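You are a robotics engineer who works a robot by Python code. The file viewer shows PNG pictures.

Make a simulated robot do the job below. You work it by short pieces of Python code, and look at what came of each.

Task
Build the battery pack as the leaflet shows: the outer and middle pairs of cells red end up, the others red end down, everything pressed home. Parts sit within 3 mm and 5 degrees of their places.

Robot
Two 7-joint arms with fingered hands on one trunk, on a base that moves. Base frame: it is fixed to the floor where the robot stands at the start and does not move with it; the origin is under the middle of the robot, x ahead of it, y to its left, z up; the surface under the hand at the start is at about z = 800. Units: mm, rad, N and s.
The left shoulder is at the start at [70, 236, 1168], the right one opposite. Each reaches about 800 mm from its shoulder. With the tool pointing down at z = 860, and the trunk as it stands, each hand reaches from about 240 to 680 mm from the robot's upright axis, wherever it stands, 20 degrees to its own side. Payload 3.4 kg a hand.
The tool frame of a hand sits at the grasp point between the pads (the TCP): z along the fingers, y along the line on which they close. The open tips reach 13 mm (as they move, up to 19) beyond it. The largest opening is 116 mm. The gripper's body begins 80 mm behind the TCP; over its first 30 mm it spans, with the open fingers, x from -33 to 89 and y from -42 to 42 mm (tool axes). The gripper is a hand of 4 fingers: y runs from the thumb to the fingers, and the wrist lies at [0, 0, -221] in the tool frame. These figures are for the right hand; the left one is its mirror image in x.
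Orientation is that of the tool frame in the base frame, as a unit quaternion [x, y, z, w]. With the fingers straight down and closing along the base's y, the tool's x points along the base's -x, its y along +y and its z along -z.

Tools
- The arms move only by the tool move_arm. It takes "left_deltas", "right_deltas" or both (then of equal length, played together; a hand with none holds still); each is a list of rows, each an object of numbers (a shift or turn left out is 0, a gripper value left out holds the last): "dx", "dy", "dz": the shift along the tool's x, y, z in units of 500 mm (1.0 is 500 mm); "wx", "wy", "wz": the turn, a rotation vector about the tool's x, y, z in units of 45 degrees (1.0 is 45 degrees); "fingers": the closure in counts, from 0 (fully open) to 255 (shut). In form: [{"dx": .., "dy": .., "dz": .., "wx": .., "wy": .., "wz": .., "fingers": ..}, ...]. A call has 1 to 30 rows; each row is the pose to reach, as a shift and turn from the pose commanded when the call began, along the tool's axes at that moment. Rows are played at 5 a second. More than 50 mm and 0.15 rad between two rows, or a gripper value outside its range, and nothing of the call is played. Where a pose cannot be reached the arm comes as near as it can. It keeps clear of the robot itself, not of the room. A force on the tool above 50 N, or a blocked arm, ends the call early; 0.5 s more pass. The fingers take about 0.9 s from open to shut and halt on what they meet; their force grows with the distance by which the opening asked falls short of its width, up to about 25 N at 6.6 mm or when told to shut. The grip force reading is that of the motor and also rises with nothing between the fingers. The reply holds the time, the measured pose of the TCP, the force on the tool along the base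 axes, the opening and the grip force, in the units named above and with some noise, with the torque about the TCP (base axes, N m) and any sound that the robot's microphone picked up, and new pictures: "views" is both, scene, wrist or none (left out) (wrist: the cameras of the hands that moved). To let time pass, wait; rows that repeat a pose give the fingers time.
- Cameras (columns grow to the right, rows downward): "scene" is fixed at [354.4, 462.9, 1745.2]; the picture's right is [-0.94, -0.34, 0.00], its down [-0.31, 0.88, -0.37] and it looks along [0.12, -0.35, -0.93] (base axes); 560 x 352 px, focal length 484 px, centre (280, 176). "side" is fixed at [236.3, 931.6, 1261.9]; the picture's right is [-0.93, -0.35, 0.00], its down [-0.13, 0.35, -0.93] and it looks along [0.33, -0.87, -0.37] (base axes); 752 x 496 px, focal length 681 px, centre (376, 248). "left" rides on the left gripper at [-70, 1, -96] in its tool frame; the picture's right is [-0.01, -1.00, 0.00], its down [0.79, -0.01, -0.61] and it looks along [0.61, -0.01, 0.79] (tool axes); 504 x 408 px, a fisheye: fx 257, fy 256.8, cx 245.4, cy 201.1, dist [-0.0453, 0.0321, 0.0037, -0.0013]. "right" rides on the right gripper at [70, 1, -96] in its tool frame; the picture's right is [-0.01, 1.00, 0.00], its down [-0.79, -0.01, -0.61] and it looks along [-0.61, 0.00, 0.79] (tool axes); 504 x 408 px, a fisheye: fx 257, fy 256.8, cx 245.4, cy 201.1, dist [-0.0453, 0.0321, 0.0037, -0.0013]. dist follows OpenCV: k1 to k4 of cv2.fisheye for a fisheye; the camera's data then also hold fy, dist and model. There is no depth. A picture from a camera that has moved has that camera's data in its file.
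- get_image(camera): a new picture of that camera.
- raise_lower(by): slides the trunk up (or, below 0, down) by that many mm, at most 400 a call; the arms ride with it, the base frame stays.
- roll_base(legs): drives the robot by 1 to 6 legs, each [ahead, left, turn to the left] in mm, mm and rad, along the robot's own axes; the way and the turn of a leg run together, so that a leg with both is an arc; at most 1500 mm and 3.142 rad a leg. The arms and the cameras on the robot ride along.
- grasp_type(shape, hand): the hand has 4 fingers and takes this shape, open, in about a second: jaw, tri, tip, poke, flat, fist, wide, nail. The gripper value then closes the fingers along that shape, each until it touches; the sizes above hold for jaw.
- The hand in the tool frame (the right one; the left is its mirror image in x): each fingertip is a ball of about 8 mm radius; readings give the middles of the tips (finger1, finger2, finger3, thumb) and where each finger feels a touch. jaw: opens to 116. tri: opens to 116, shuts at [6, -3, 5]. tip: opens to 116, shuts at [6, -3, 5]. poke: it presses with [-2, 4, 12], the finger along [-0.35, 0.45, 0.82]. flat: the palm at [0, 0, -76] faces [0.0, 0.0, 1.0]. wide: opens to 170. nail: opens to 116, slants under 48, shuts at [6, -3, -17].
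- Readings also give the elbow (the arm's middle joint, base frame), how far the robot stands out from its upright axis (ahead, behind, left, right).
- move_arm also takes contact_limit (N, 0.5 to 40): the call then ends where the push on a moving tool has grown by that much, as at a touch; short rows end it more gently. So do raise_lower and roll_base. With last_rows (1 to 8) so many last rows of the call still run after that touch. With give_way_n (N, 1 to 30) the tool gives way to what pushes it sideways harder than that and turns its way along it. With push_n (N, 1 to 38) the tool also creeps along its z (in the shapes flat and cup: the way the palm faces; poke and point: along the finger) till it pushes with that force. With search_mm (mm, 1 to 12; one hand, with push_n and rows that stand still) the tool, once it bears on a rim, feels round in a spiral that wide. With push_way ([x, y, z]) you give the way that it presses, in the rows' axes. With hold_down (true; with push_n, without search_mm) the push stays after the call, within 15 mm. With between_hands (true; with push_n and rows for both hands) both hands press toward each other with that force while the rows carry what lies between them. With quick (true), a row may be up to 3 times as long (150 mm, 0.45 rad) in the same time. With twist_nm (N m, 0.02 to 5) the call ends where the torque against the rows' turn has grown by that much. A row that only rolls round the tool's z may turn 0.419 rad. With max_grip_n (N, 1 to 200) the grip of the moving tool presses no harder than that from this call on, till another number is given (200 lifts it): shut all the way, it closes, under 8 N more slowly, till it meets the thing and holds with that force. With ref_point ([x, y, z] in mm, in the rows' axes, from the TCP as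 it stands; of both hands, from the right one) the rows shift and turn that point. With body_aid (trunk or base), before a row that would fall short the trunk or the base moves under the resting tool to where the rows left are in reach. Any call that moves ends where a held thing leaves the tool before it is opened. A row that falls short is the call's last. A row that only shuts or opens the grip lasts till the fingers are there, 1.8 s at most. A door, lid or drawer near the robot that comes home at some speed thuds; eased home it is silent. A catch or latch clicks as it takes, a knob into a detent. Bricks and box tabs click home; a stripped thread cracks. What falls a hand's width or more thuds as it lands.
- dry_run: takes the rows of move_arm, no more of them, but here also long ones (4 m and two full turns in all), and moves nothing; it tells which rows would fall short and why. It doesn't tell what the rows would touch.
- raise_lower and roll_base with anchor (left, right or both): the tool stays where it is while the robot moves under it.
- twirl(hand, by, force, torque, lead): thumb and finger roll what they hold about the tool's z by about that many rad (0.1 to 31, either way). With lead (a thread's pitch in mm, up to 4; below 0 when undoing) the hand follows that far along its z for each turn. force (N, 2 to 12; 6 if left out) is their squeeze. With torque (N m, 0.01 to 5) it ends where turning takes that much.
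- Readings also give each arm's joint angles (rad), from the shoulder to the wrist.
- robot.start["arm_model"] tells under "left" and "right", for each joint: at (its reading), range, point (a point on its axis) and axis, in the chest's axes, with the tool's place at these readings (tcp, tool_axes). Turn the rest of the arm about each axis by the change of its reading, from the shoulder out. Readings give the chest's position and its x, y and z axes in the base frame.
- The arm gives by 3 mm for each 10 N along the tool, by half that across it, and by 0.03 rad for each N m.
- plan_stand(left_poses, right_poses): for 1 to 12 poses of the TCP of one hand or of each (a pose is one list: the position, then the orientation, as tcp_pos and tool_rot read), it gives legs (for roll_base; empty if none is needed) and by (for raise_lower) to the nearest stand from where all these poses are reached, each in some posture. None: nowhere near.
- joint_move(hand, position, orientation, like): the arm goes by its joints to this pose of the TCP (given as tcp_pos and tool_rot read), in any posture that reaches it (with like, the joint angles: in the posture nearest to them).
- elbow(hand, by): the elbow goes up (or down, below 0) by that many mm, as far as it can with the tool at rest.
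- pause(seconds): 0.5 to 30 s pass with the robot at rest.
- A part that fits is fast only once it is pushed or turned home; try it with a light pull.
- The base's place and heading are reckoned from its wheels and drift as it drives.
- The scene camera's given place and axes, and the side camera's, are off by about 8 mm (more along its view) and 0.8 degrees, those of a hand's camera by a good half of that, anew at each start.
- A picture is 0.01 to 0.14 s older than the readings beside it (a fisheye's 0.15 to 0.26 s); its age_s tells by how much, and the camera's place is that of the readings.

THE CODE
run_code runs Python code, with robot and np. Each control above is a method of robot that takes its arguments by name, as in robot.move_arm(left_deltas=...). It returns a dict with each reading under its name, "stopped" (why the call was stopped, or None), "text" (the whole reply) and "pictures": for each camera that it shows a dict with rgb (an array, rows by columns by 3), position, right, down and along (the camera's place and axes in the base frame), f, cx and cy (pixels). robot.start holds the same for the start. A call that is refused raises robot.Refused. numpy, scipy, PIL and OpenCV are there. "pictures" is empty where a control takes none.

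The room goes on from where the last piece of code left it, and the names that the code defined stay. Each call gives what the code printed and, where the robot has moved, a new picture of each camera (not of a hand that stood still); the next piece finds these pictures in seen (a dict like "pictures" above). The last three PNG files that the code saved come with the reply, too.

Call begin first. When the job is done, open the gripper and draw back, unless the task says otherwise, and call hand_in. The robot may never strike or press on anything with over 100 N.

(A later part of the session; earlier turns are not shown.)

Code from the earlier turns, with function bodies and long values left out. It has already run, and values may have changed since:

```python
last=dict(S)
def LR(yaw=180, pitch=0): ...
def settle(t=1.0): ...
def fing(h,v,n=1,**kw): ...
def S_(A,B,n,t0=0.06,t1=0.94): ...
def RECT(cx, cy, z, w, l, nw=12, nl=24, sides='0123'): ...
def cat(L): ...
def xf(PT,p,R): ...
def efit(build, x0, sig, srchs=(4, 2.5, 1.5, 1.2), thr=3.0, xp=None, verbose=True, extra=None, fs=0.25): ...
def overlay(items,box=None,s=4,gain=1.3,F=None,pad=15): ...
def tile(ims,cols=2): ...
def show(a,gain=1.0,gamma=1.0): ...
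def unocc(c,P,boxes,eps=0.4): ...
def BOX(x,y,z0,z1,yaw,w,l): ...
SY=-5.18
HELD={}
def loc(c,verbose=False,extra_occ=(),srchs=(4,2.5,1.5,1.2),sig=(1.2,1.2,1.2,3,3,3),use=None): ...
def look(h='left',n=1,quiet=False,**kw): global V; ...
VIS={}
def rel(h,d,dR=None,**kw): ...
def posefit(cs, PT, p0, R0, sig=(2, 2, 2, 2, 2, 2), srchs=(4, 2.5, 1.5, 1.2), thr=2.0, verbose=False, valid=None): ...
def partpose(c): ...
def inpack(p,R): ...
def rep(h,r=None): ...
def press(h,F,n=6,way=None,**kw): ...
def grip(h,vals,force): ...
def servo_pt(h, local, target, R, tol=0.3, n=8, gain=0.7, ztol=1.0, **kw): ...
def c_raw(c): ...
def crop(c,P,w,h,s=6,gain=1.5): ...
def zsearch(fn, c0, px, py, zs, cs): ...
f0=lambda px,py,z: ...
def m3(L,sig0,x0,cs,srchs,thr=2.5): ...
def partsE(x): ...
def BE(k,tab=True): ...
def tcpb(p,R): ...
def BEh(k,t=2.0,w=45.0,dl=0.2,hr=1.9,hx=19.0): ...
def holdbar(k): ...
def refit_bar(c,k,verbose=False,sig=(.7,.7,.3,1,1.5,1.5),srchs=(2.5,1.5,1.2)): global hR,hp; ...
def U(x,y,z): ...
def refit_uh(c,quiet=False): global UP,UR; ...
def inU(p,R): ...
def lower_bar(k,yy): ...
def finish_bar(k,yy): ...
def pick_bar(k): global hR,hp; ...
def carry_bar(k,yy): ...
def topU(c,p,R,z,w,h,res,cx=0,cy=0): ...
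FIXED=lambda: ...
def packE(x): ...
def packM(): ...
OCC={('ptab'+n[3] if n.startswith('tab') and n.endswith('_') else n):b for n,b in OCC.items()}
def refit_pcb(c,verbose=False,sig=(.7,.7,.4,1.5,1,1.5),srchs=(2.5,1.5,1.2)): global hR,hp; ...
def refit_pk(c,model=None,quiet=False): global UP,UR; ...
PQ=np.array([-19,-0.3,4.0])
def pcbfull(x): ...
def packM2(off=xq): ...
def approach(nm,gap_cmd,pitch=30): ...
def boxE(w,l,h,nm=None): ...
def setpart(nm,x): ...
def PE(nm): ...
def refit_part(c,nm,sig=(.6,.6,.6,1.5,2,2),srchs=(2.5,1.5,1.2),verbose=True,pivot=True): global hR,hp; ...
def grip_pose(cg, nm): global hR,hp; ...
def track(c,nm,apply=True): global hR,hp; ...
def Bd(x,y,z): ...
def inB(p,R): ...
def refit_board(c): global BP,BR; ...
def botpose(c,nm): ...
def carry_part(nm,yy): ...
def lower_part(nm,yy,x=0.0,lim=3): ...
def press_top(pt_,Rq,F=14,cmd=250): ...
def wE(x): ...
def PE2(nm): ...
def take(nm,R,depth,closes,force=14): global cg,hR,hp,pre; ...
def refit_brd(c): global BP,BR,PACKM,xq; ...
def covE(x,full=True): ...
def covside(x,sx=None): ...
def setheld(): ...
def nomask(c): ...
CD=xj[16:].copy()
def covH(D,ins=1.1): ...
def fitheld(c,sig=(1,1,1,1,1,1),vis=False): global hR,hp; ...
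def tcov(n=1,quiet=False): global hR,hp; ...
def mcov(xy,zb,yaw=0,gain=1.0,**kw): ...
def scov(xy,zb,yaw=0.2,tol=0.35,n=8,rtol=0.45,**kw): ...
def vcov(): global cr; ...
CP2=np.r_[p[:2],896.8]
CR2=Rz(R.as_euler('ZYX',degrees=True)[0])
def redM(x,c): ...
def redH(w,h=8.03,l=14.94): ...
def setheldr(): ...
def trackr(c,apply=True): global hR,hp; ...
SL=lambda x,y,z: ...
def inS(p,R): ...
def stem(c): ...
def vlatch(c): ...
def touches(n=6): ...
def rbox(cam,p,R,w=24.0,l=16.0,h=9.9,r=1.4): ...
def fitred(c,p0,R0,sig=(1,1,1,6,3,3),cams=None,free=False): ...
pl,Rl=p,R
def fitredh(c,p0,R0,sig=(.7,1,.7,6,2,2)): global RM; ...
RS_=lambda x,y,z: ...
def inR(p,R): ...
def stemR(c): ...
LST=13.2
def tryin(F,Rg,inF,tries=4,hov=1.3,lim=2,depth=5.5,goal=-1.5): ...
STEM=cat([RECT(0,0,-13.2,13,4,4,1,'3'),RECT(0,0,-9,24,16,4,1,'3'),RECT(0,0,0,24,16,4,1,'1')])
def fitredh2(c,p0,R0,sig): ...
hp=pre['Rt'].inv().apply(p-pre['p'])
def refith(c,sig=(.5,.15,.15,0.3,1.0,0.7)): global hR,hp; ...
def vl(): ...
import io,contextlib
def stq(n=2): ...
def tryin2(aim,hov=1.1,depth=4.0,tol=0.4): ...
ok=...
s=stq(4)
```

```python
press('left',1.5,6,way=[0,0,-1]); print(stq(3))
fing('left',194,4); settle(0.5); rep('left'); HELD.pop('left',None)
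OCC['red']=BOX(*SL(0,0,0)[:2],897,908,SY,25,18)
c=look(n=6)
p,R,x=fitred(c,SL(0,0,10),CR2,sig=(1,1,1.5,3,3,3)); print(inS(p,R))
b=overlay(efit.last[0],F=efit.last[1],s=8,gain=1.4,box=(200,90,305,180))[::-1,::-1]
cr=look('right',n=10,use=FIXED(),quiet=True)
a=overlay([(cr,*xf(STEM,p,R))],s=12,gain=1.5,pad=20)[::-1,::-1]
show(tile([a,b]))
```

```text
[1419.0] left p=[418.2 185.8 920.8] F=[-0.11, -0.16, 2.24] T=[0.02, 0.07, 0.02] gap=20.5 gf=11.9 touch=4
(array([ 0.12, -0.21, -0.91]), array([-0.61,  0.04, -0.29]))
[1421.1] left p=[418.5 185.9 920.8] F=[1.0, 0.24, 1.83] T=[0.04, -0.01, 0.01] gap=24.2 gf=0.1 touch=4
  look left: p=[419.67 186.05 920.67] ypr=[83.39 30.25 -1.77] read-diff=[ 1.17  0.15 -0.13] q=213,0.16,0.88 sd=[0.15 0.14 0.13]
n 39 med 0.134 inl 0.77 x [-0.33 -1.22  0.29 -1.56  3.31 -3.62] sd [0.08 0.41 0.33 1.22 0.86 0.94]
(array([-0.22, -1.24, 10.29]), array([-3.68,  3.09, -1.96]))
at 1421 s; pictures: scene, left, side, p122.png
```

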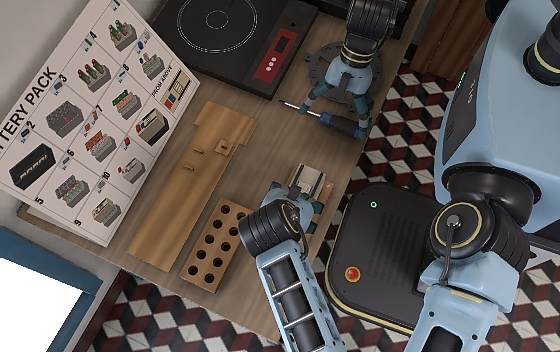

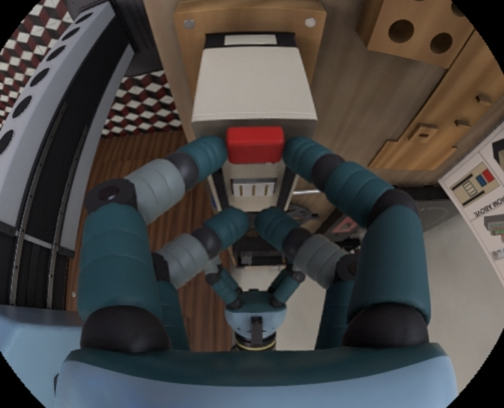

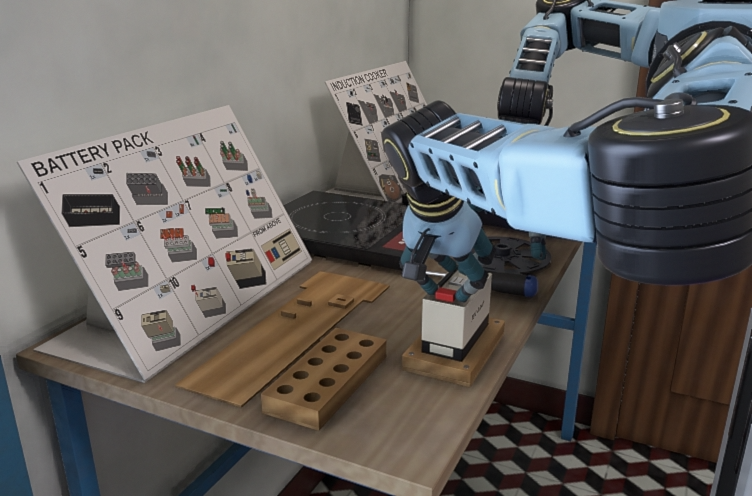

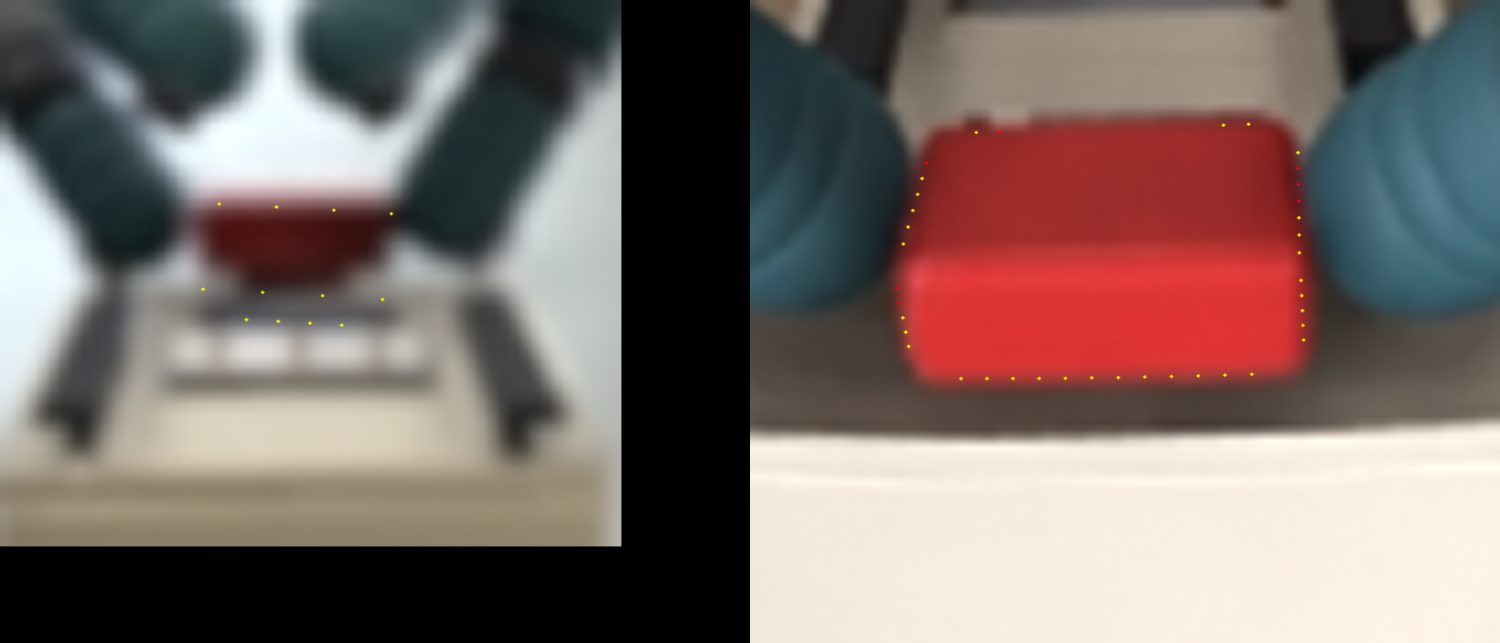

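```python
print(last['left_fingertips'],last['left_touch'])
fing('left',176,4); settle(0.5); rep('left'); print(last['left_fingertips'],last['left_touch'])
def vred():
    global pl,Rl
    c=look(n=6)
    pl,Rl,x=fitred(c,SL(0,0,10.5),CR2,sig=(1,1,1.5,3,2,2)); print(inS(pl,Rl))
    b=overlay(efit.last[0],F=efit.last[1],s=8,gain=1.4,box=(200,80,305,180))[::-1,::-1]
    cr=look('right',n=10,use=FIXED(),quiet=True)
    a=overlay([(cr,*xf(STEM,SL(0,0,9.5),CR2))],s=12,gain=1.5,pad=20)[::-1,::-1]
    show(tile([a,b]))
vred()
```

```text
[[-18.5, 19.5, 4.1], [18.7, 8.8, -0.3], [19.0, -9.7, 0.5], [-19.5, -20.3, 4.6]] [[-22.9, 19.2, 12.1], None, None, [-19.2, -12.9, 3.2]]
[1423.0] left p=[418.3 185.8 920.3] F=[0.15, 0.16, 0.26] T=[0.03, -0.03, -0.02] gap=35.5 gf=0.2 touch=0
Traceback (most recent call last):
  File "code138", line 2, in <module>
    fing('left',176,4); settle(0.5); rep('left'); print(last['left_fingertips'],last['left_touch'])
                                                                                ~~~~^^^^^^^^^^^^^^
KeyError: 'left_touch'
at 1423 s; pictures: scene, left, side
```

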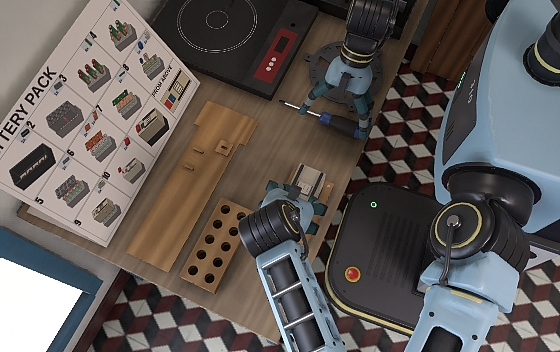

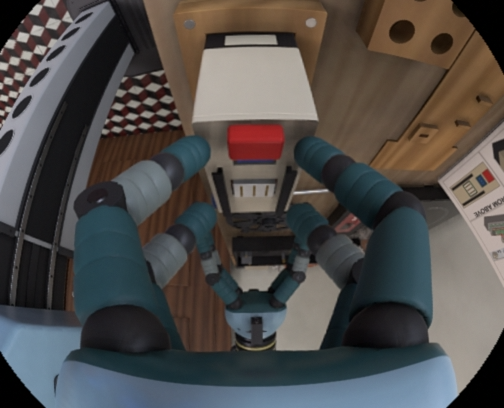

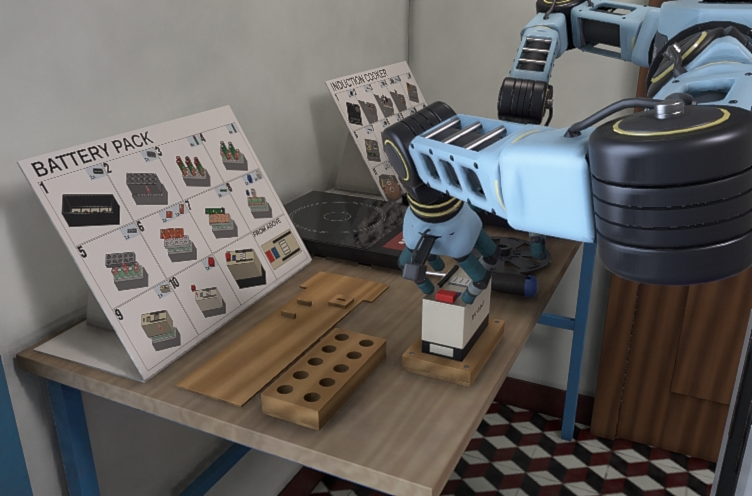

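```python
def vred():
    global pl,Rl
    c=look(n=6)
    pl,Rl,x=fitred(c,SL(0,0,9.5),CR2,sig=(1,1,1.0,0.7,0.7,2)); print(inS(pl,Rl))
    b=overlay(efit.last[0],F=efit.last[1],s=8,gain=1.4,pad=25)[::-1,::-1]
    cr=look('right',n=10,use=FIXED(),quiet=True)
    a=overlay([(cr,*xf(STEM,SL(0,0,9.5),CR2))],s=12,gain=1.5,pad=20)[::-1,::-1]
    show(tile([a,b]))
vred()
```

```text
look left: p=[419.43 186.   920.14] ypr=[83.42 30.32 -1.78] read-diff=[ 1.13  0.2  -0.16] q=211,0.16,0.89 sd=[0.15 0.14 0.13]
n 43 med 0.132 inl 0.88 x [-0.66 -0.34 -0.09  0.44 -0.18 -0.11] sd [0.07 0.34 0.25 0.56 0.53 0.69]
(array([-0.63, -0.4 ,  9.41]), array([-0.11, -0.14,  0.45]))
at 1423 s; pictures: p123.png
```

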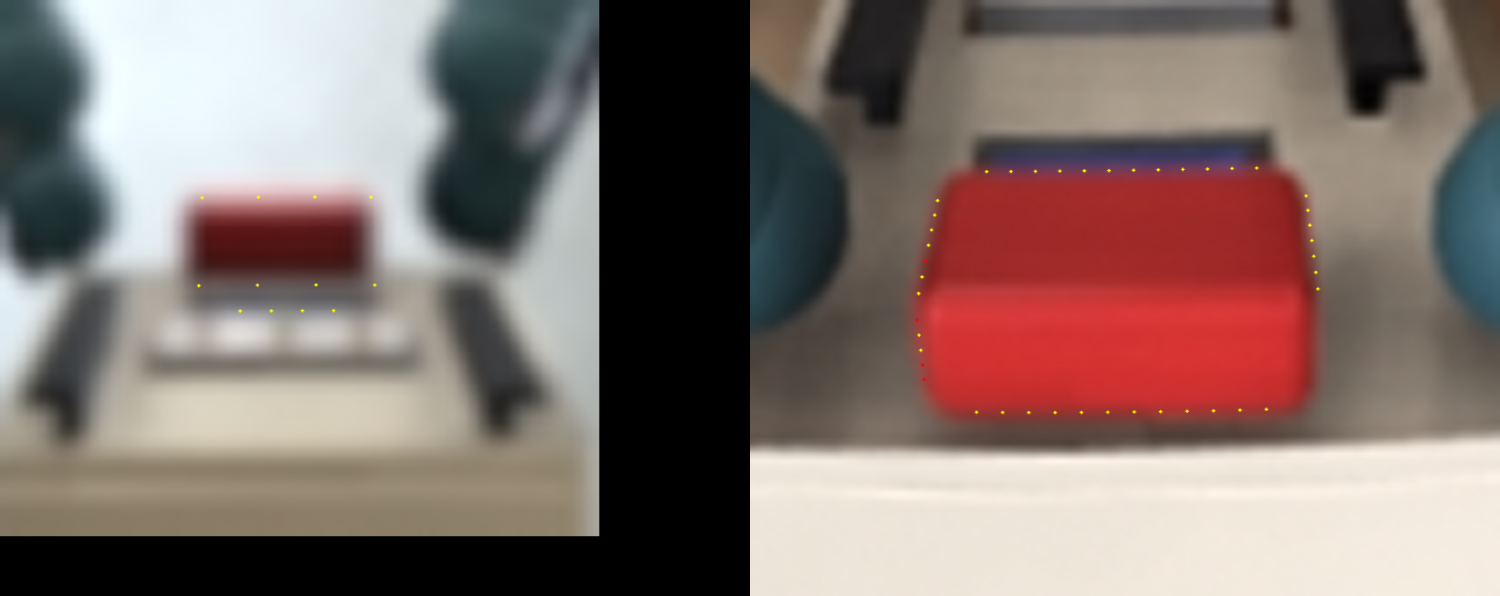

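```python
RQ=LR(90+SY,30)
press_top(SL(-0.4,0.5,9.5),RQ,F=15,cmd=250)
fing('left',170,3); settle(0.5)
vred()
```

```text
servo 1 err [ 0.8   0.36 -0.01] [-0.17  0.17 -0.05] q 177 0.14 0.87
   SOUND at 1430.5
   >> heard: snap | stopped in row 6 (left hand): the force on the tool changed by as much as was asked; the commanded pose now lies on the row's line, as far along as the tool got
[1430.5] left p=[420.8 186.1 930.4] F=[0.2, -0.4, -0.4] T=[-0.02, 0.02, 0.0] gap=3.3 gf=0.1 touch=0
   >> heard: snap | stopped in row 6 (left hand): the force on the tool changed by as much as was asked; the commanded pose now lies on the row's line, as far along as the tool got
   SOUND at 1433.3
   >> heard: pop
[1433.3] left p=[421.1 186.1 929.8] F=[-0.04, -0.41, 13.77] T=[0.26, -0.04, -0.03] gap=1.3 gf=0.2 touch=4
   >> heard: pop
  tips above top [-0.04 -0.34 10.9 ] sank 1.4707966572782425
  look left: p=[422.38 186.84 948.78] ypr=[84.88 29.9  -0.03] read-diff=[ 0.98 -1.16  0.28] q=229,0.14,0.92 sd=[0.14 0.17 0.15]
n 48 med 0.097 inl 0.92 x [-0.21 -0.15 -0.16  0.05 -0.08 -0.66] sd [0.07 0.3  0.32 0.64 0.6  0.64]
(array([-0.2 , -0.17,  9.34]), array([-0.66, -0.07,  0.05]))
at 1438 s; pictures: scene, left, side, p124.png
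```

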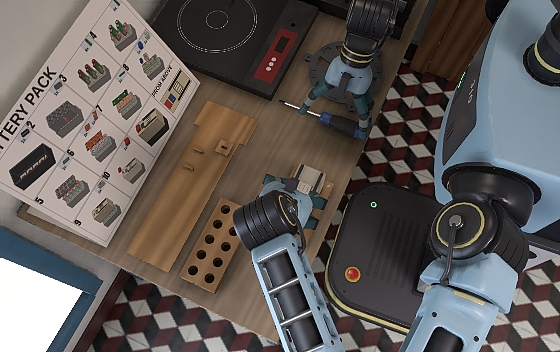

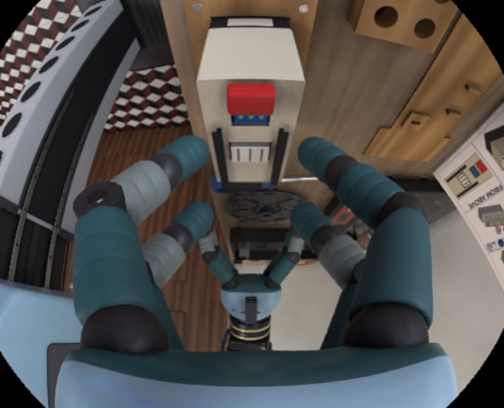

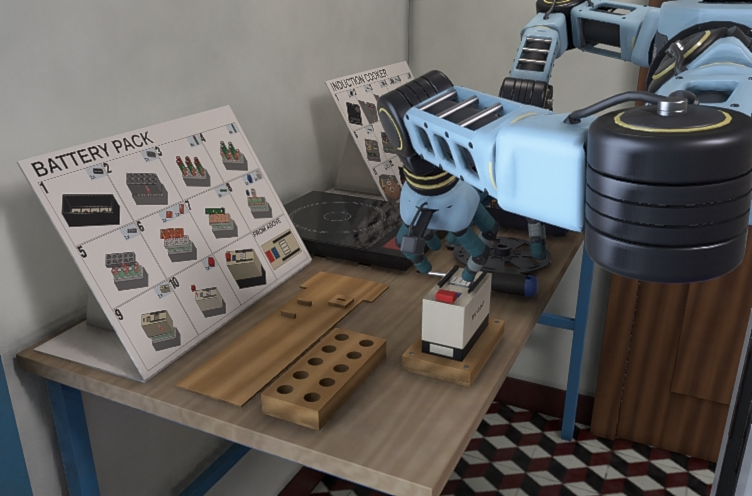

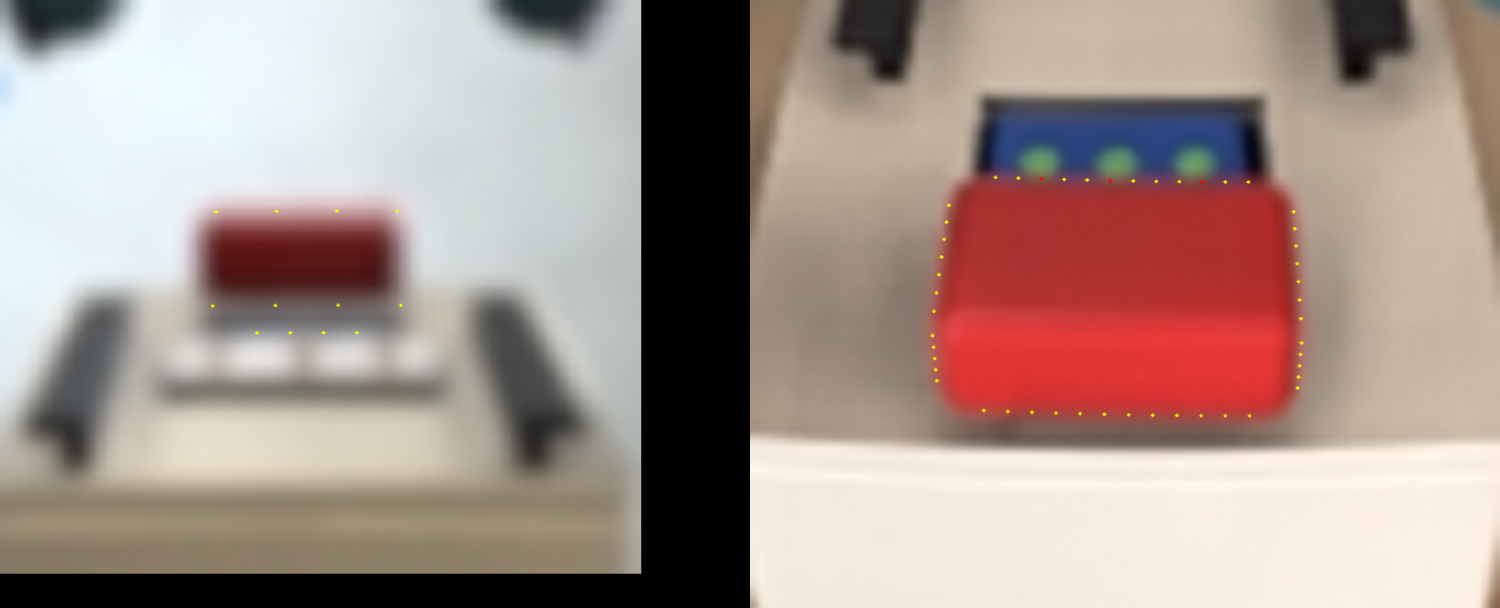

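```python
ca=look(n=4,use=FIXED())
COVB=cat([RECT(0,0,0,CD[0],CD[1],10,24,sides='012'),S_([-25,CD[1]/2,-55.93],[25,CD[1]/2,-55.93],12)])
ok_=unocc(ca,xf(COVB,CP2,CR2)[0],[OCC['red']],0.5)
p,R=posefit([ca],COVB,CP2,CR2,sig=(1,1,.5,.5,.5,1),srchs=(3,2,1.5,1.2),valid=[ok_]); print('cover',inpack(p,R),efit.q,'was',inpack(CP2,CR2))
fing('left',236,4); look(quiet=True); print(last['left_fingertips'])
pt=SL(-0.2,0.8,9.4)
servo_pt('left',PQ,pt+[0,0,14],RQ,tol=0.7,n=5,ztol=1.0)
r=rel('left',[0,0,-6],step=0.8,contact_limit=3); c=look(quiet=True); print(c['p']+c['Rt'].apply(PQ)-pt, last.get('left_touch'))
```

```text
look left: p=[421.84 186.74 948.57] ypr=[84.79 29.78 -0.21] read-diff=[ 0.44 -1.26  0.07] q=133,0.09,0.92 sd=[0.23 0.31 0.25]
cover (array([ -0.16,  -0.36, 896.59]), array([0.13, 0.04, 0.36])) (63, 0.047975907803056314, 1.0) was (array([  0.25,  -0.6 , 896.8 ]), array([-0.09,  0.  ,  0.  ]))
[[-19.7, 12.0, 3.5], [18.5, 12.5, 4.9], [19.1, -12.1, 5.0], [-19.2, -12.1, 3.6]]
  servo 1 err [ 0.13 -0.38  0.09] [-0.23  0.19 -0.09] q 186 0.15 0.85
[-0.76 -1.56  8.73] [[-21.6, 11.2, 11.2], None, None, [-21.5, -11.8, 11.2]]
at 1443 s; pictures: scene, left, side
```

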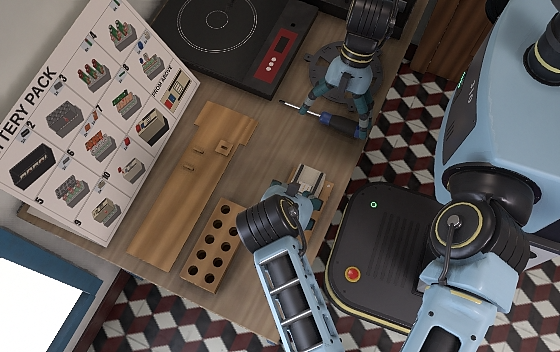

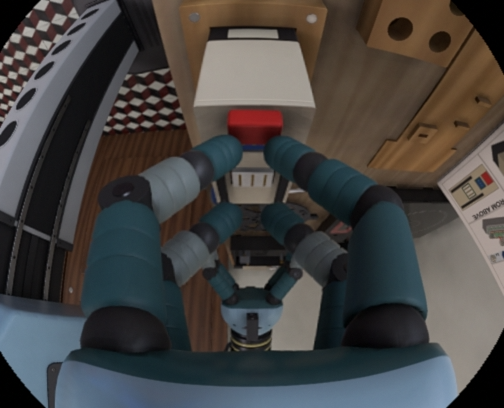

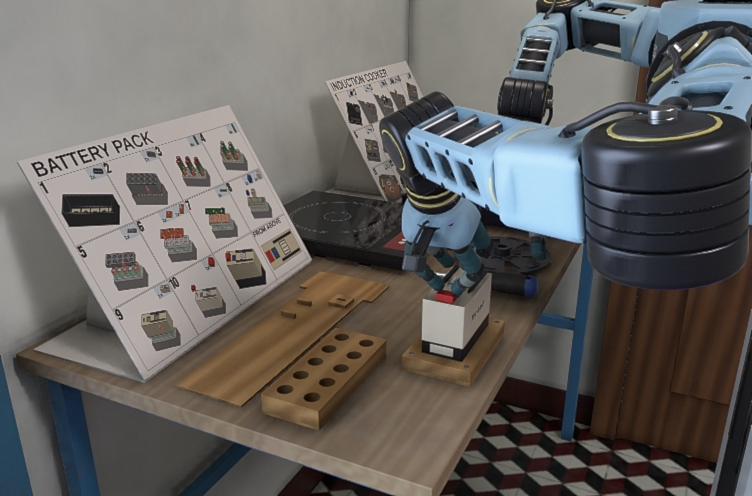

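```python
rep('left')
rel('left',[0,0,7],step=2); fing('left',250,4); look(quiet=True); print(last['left_fingertips'])
servo_pt('left',PQ,pt+[0,0,14],RQ,tol=0.6,n=5,ztol=1.0)
r=rel('left',[0,0,-6],step=0.8,contact_limit=3); c=look(quiet=True); print(c['p']+c['Rt'].apply(PQ)-pt, last.get('left_touch'))
press('left',3,6,way=[0,0,-1]); print(last.get('left_touch'))
press('left',6,6,way=[0,0,-1]); print(last.get('left_touch')); c=look(quiet=True); print(c['p']+c['Rt'].apply(PQ)-pt)
```

```text
[1443.3] left p=[419.9 184.5 927.6] F=[0.04, -0.15, 1.48] T=[-0.03, -0.01, 0.01] gap=8.9 gf=0.0 touch=4
[[-19.0, 8.8, 4.8], [19.3, 8.2, 4.6], [18.4, -8.6, 5.4], [-18.8, -8.1, 5.6]]
  servo 2 err [0.06 0.6  0.  ] [-0.18  0.17 -0.07] q 174 0.15 0.87
[1450.7] left p=[419.9 186.1 931.6] F=[0.1, 0.0, -0.2] T=[0.02, 0.0, -0.03] gap=3.3 gf=0.1 touch=0
   >> stopped in row 8 (left hand): the force on the tool changed by as much as was asked; the commanded pose now lies on the row's line, as far along as the tool got
[ 0.1  -0.41 11.79] [None, None, None, [-22.9, -9.8, 13.5]]
[1452.6] left p=[419.5 186.  931.3] F=[-0.37, -0.24, 2.55] T=[0.08, -0.01, -0.02] gap=2.9 gf=0.0 touch=4
[[-22.9, 10.0, 13.8], None, None, [-24.0, -9.7, 13.9]]
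[1454.2] left p=[419.4 186.  931.1] F=[-0.67, -0.02, 4.74] T=[0.07, 0.05, 0.01] gap=3.0 gf=0.0 touch=4
[[-23.0, 10.2, 14.7], None, None, None]
[-0.04 -0.47 11.22]
at 1454 s; pictures: scene, left, side
```

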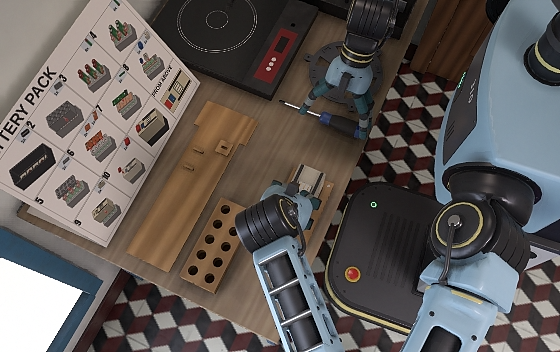

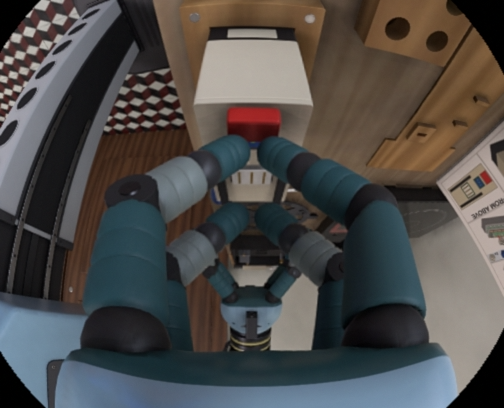

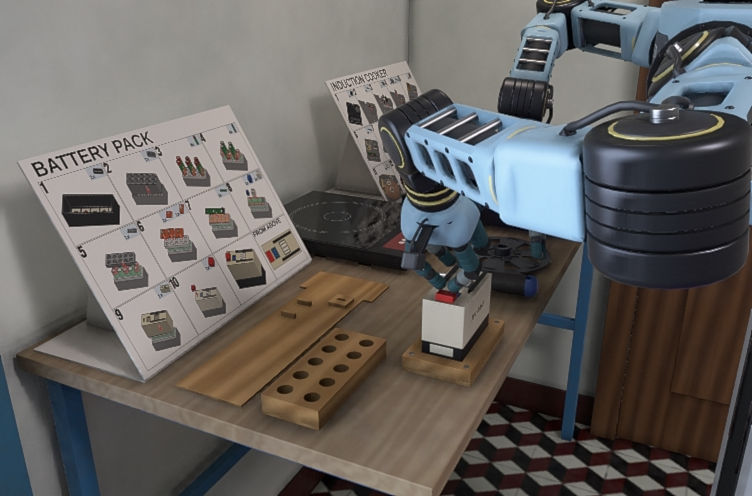

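```python
rel('left',[0,0,8],step=2); fing('left',180,4)
def latchx(n=8):
    c=look(n=n,quiet=True)
    with contextlib.redirect_stdout(io.StringIO()):
        p,R,x=fitred(c,SL(0,0,9.4),CR2,sig=(1,1,0.1,0.1,0.1,2))
    c2=loc(c_raw(c),use=FIXED())
    ok_=unocc(c2,xf(COVB,CP2,CR2)[0],[OCC['red']],0.5)
    pc,Rc=posefit([c2],COVB,CP2,CR2,sig=(1,1,.1,.1,.1,1),srchs=(3,2,1.5,1.2),valid=[ok_])
    print(' latch in cover',inS(p,R),' cover in shell',inpack(pc,Rc)); return inS(p,R)
look(quiet=True)
servo_pt('left',PQ,SL(0,0,12.2),RQ,tol=0.8,n=5,ztol=0.5,contact_limit=2); print(last['left_fingertips'],last.get('left_touch'))
latchx()
r=rel('left',CR2.apply([8,0,0]),step=0.7,contact_limit=1.5); rep('left'); print(last.get('left_touch'))
latchx()
rel('left',CR2.apply([-4,0,0]),step=1); latchx()
c=V; print(inS(c['p']+c['Rt'].apply(PQ),CR2)[0])
```

```text
servo 2 err [0.58 0.32 0.34] [-0.17  0.12 -0.1 ] q 219 0.15 0.87
[[-18.7, 25.0, 4.4], [18.9, 25.3, 5.2], [19.1, -25.4, 4.9], [-19.0, -25.8, 5.1]] None
 latch in cover (array([-0.36, -0.39,  9.41]), array([-0.04, -0.  , -0.  ]))  cover in shell (array([ -0.09,   0.  , 896.79]), array([0.07, 0.  , 0.15]))
[1462.2] left p=[423.8 184.  920.7] F=[-0.5, -1.2, 0.8] T=[0.02, 0.03, -0.01] gap=34.0 gf=0.1 touch=4
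   >> stopped in row 7 (left hand): the force on the tool changed by as much as was asked; the commanded pose now lies on the row's line, as far along as the tool got
[1462.7] left p=[423.5 184.2 921.1] F=[-0.59, -0.28, 2.22] T=[0.06, 0.09, 0.01] gap=33.5 gf=0.0 touch=4
[[-23.6, 28.0, 13.6], None, None, None]
 latch in cover (array([-0.28, -0.45,  9.41]), array([-0.41, -0.  ,  0.01]))  cover in shell (array([ -0.16,  -0.05, 896.81]), array([0.08, 0.  , 0.15]))
 latch in cover (array([-0.79, -0.27,  9.43]), array([-0.06, -0.  , -0.  ]))  cover in shell (array([ -0.37,   0.1 , 896.79]), array([0.45, 0.  , 0.1 ]))
[ 0.25  0.22 10.71]
at 1465 s; pictures: scene, left, side
```

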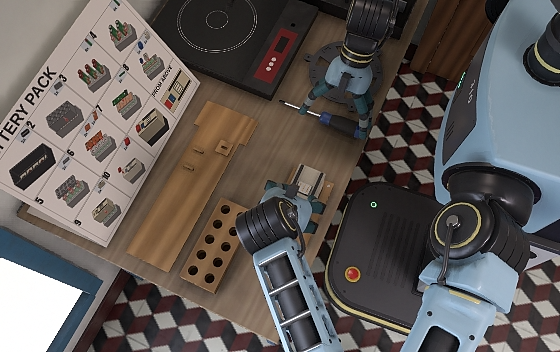

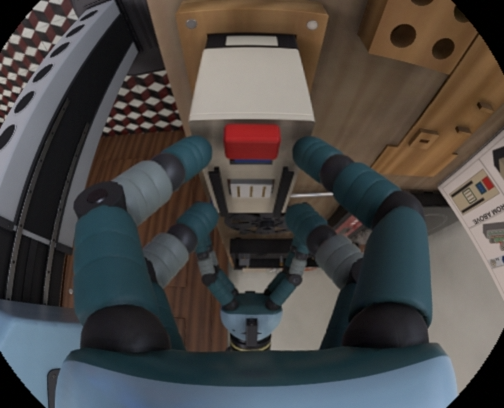

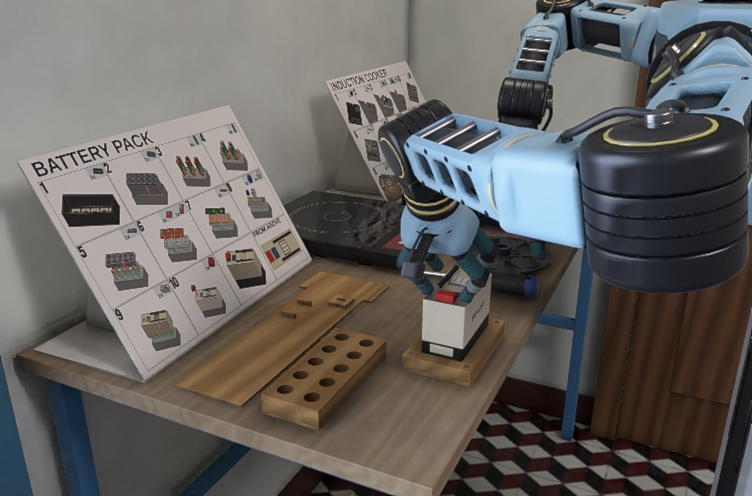

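```python
rel('left',[0,0,14],step=3); fing('left',232,4); look(quiet=True)
s=latchx(4); pt=SL(s[0][0],s[0][1]+0.8,9.4)
servo_pt('left',PQ,pt+[0,0,12],RQ,tol=0.6,n=6,ztol=1.0)
r=rel('left',[0,0,-5],step=0.7,contact_limit=1.5); rep('left'); c=look(quiet=True); print(c['p']+c['Rt'].apply(PQ)-pt, last.get('left_touch'))
grip('left',[255]*5,8); print(last['left_fingertips'],last.get('left_touch'))
c=look(n=4); print(c['p']+c['Rt'].apply(PQ)-pt)
cr=look('right',n=10,use=FIXED(),quiet=True)
a=overlay([(cr,*xf(STEM,SL(0,0,9.5),CR2))],s=12,gain=1.5,pad=20)[::-1,::-1]
show(tile([a,crop(c,pt,90,75,8,1.3)]))
```

```text
latch in cover (array([-1.  , -0.1 ,  9.39]), array([-0.61, -0.  , -0.  ]))  cover in shell (array([ -0.37,   0.08, 896.81]), array([0.41, 0.  , 0.12]))
  servo 6 err [ 0.37 -0.54 -0.48] [-0.27  0.2  -0.14] q 190 0.12 0.88
[1477.7] left p=[420.2 187.2 929.2] F=[-0.9, 0.8, -0.4] T=[0.0, 0.04, 0.0] gap=9.5 gf=0.1 touch=0
   >> stopped in row 7 (left hand): the force on the tool changed by as much as was asked; the commanded pose now lies on the row's line, as far along as the tool got
[1478.2] left p=[420.5 186.8 928.9] F=[-0.13, 0.03, 0.48] T=[0.01, 0.01, 0.02] gap=9.5 gf=0.1 touch=4
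[0.09 1.26 9.07] [None, None, None, [-23.5, -13.2, 11.9]]
[1479.3] left p=[419.8 188.5 929.7] F=[0.35, 0.48, 2.71] T=[0.05, -0.02, 0.0] gap=1.1 gf=8.2 touch=4
[[-19.4, 11.6, 6.0], [19.4, 6.2, 2.6], [19.0, -6.4, 3.8], [-19.1, -11.3, 6.2]] [[-22.0, 11.0, 13.9], None, None, [-22.3, -12.2, 14.2]]
  look left: p=[420.9  187.6  928.87] ypr=[84.83 29.73 -0.18] read-diff=[ 1.1  -0.9  -0.83] q=196,0.17,0.89 sd=[0.18 0.15 0.15]
[0.73 1.22 9.78]
at 1479 s; pictures: scene, left, side, p125.png
```

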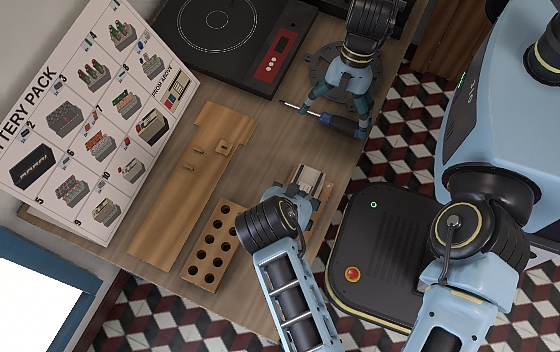

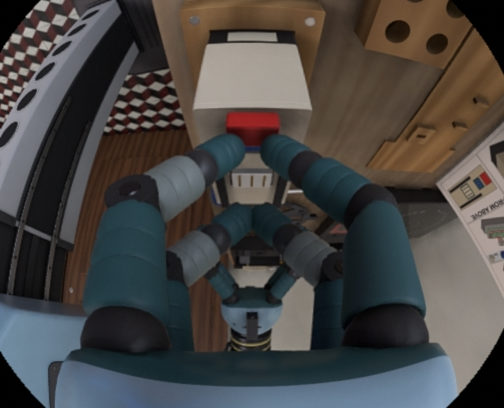

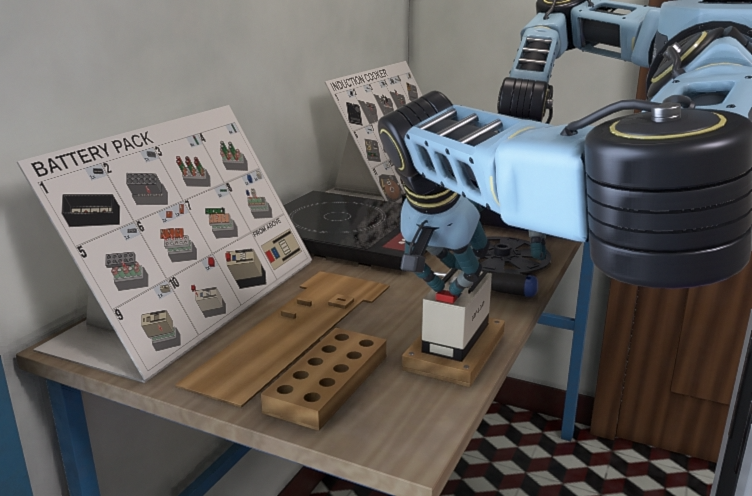

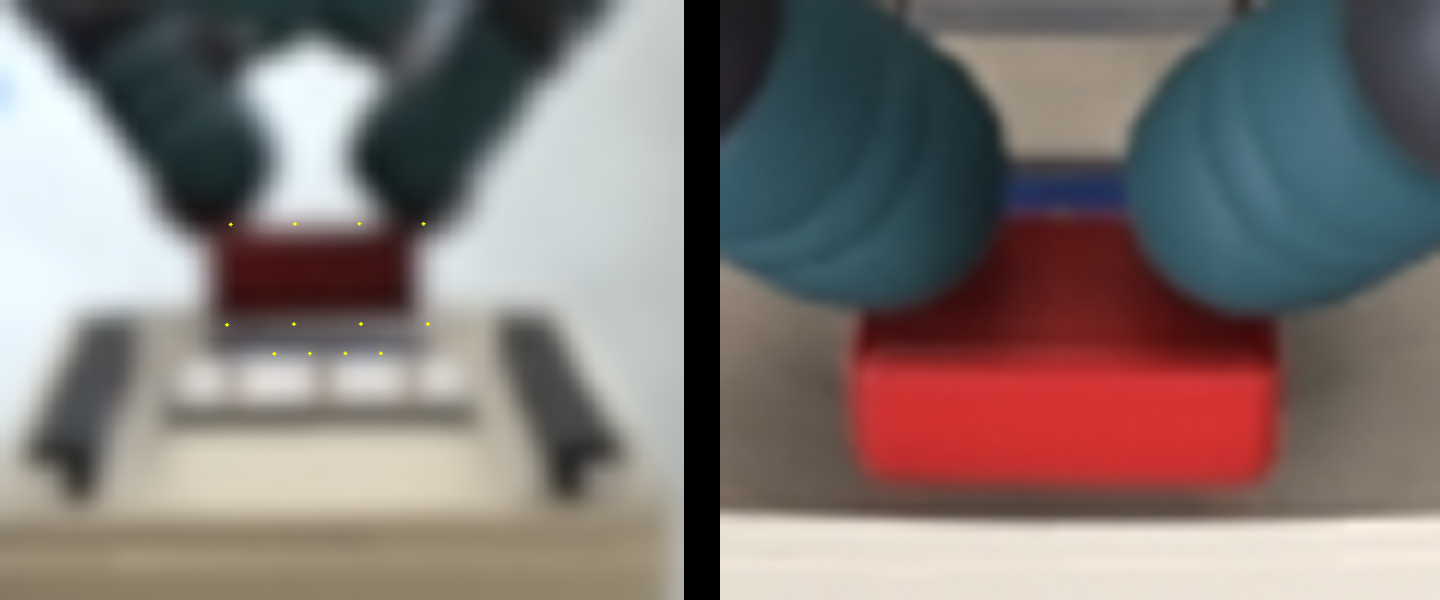

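```python
r=rel('left',[0,0,3.8],step=0.4,contact_limit=4.5); settle(1.0); rep('left'); print(last.get('left_touch'),last['left_fingertips'])
c=look(n=4); print(c['p']+c['Rt'].apply(PQ)-pt)
cr=look('right',n=10,use=FIXED(),quiet=True)
a=overlay([(cr,*xf(STEM,SL(0,0,9.5),CR2))],s=8,gain=1.5,box=None,pad=70)[::-1,::-1]
show(tile([a,crop(c,SL(0,10,-20),130,150,8,1.1)]))
```

```text
[1483.2] left p=[418.9 185.9 932.6] F=[-0.23, -0.55, -0.8] T=[0.03, -0.02, -0.01] gap=1.0 gf=3.1 touch=4
[[-20.8, 12.5, 13.9], None, None, [-22.1, -11.1, 13.5]] [[-18.8, 12.3, 5.1], [19.0, 5.9, 3.7], [19.0, -6.4, 3.8], [-19.3, -9.8, 4.4]]
  look left: p=[420.22 186.34 932.34] ypr=[84.67 29.87 -0.25] read-diff=[ 1.32  0.44 -0.26] q=172,0.13,0.91 sd=[0.19 0.21 0.18]
[ 0.09 -0.07 13.21]
at 1483 s; pictures: scene, left, side, p126.png
```

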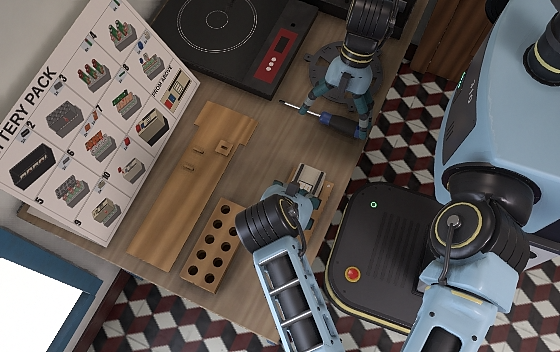

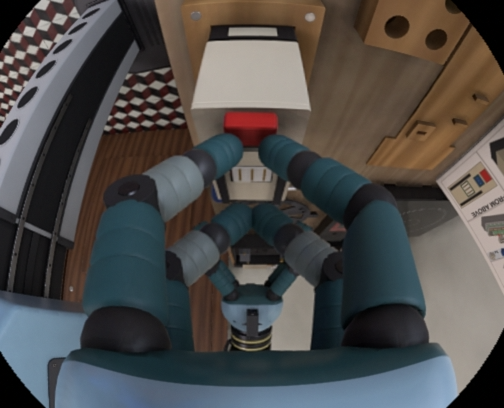

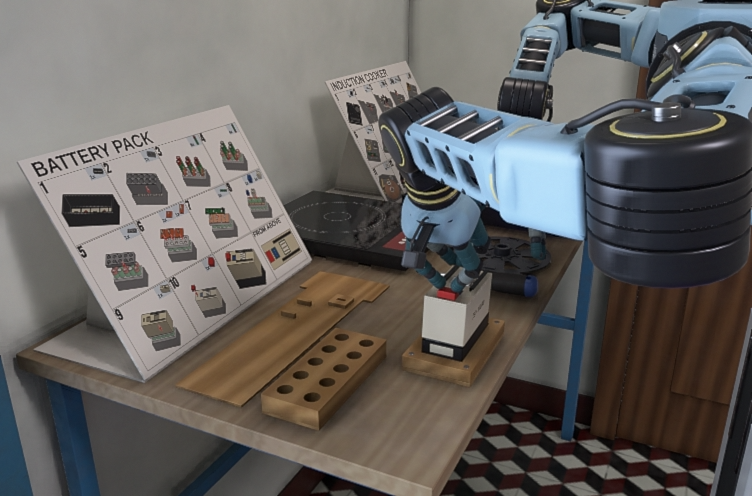

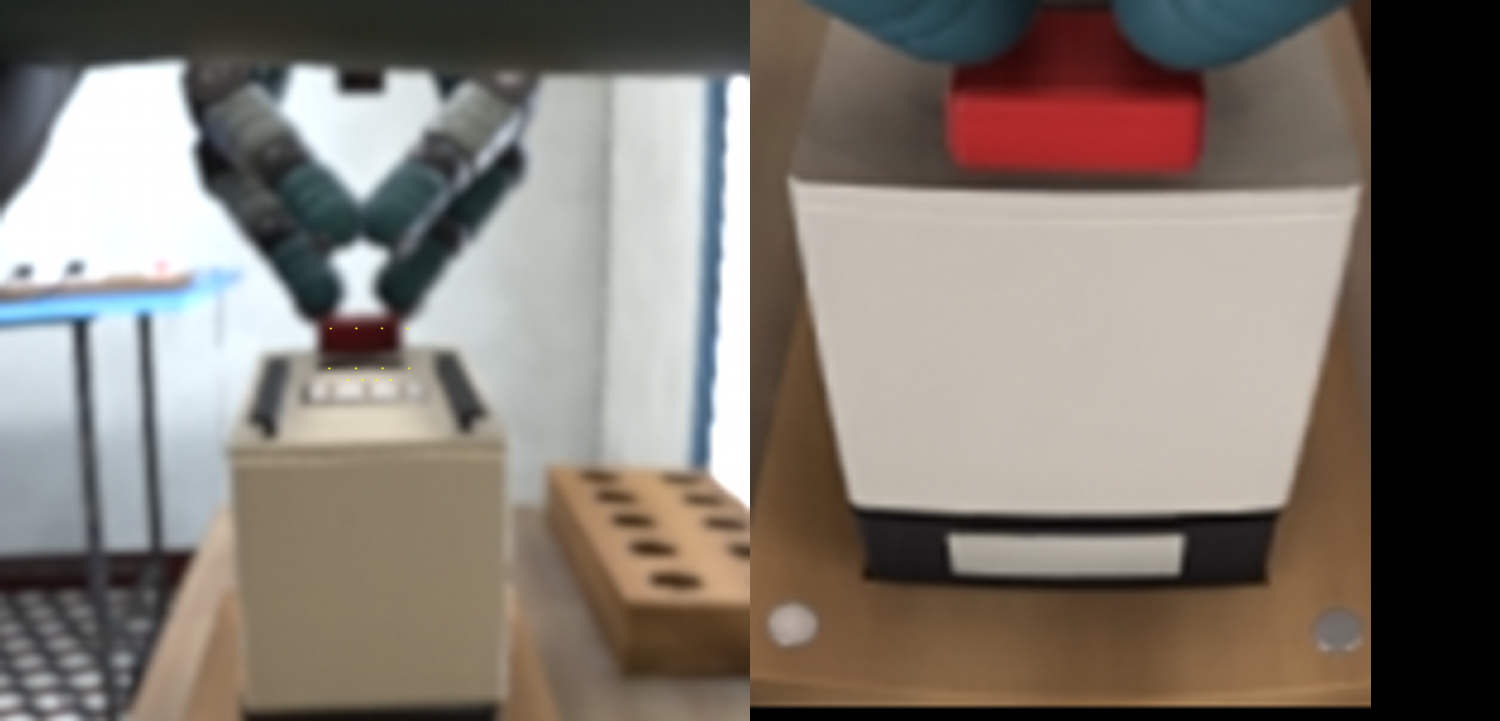

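```python
r=rel('left',[0,0,-3.6],step=0.5,contact_limit=2); settle(0.5); rep('left')
fing('left',225,4); rep('left')
rel('left',[0,0,8],step=2); rel('left',[0,0,14],step=7); fing('left',100,5); rep('left')
def covpose(n=6,vis=True):
    ca=look(n=n,use=FIXED(),quiet=True)
    ok_=unocc(ca,xf(COVB,CP2,CR2)[0],[OCC['red']],0.5)
    p,R=posefit([ca],COVB,CP2,CR2,sig=(1,1,1,1,1,1),srchs=(3,2,1.5,1.2),valid=[ok_]); print('cover',inpack(p,R),efit.q)
    if vis: show(crop(ca,SL(0,10,-22),130,130,8,1.1))
    return p,R
covpose()
```

```text
[1486.1] left p=[420.4 186.1 929.2] F=[0.44, -0.27, 0.6] T=[-0.01, 0.0, -0.02] gap=1.1 gf=3.5 touch=4
[1487.6] left p=[420.3 186.1 929.1] F=[-0.19, -0.26, 0.1] T=[-0.02, -0.02, 0.02] gap=13.4 gf=0.1 touch=0
[1492.4] left p=[419.8 186.1 951. ] F=[0.14, -0.07, 0.23] T=[0.0, 0.0, 0.01] gap=70.4 gf=0.0 touch=0
cover (array([ -0.27,  -0.85, 896.44]), array([1.34, 0.23, 0.48])) (70, 0.08506544990238724, 1.0)
at 1492 s; pictures: scene, left, side, p127.png
```

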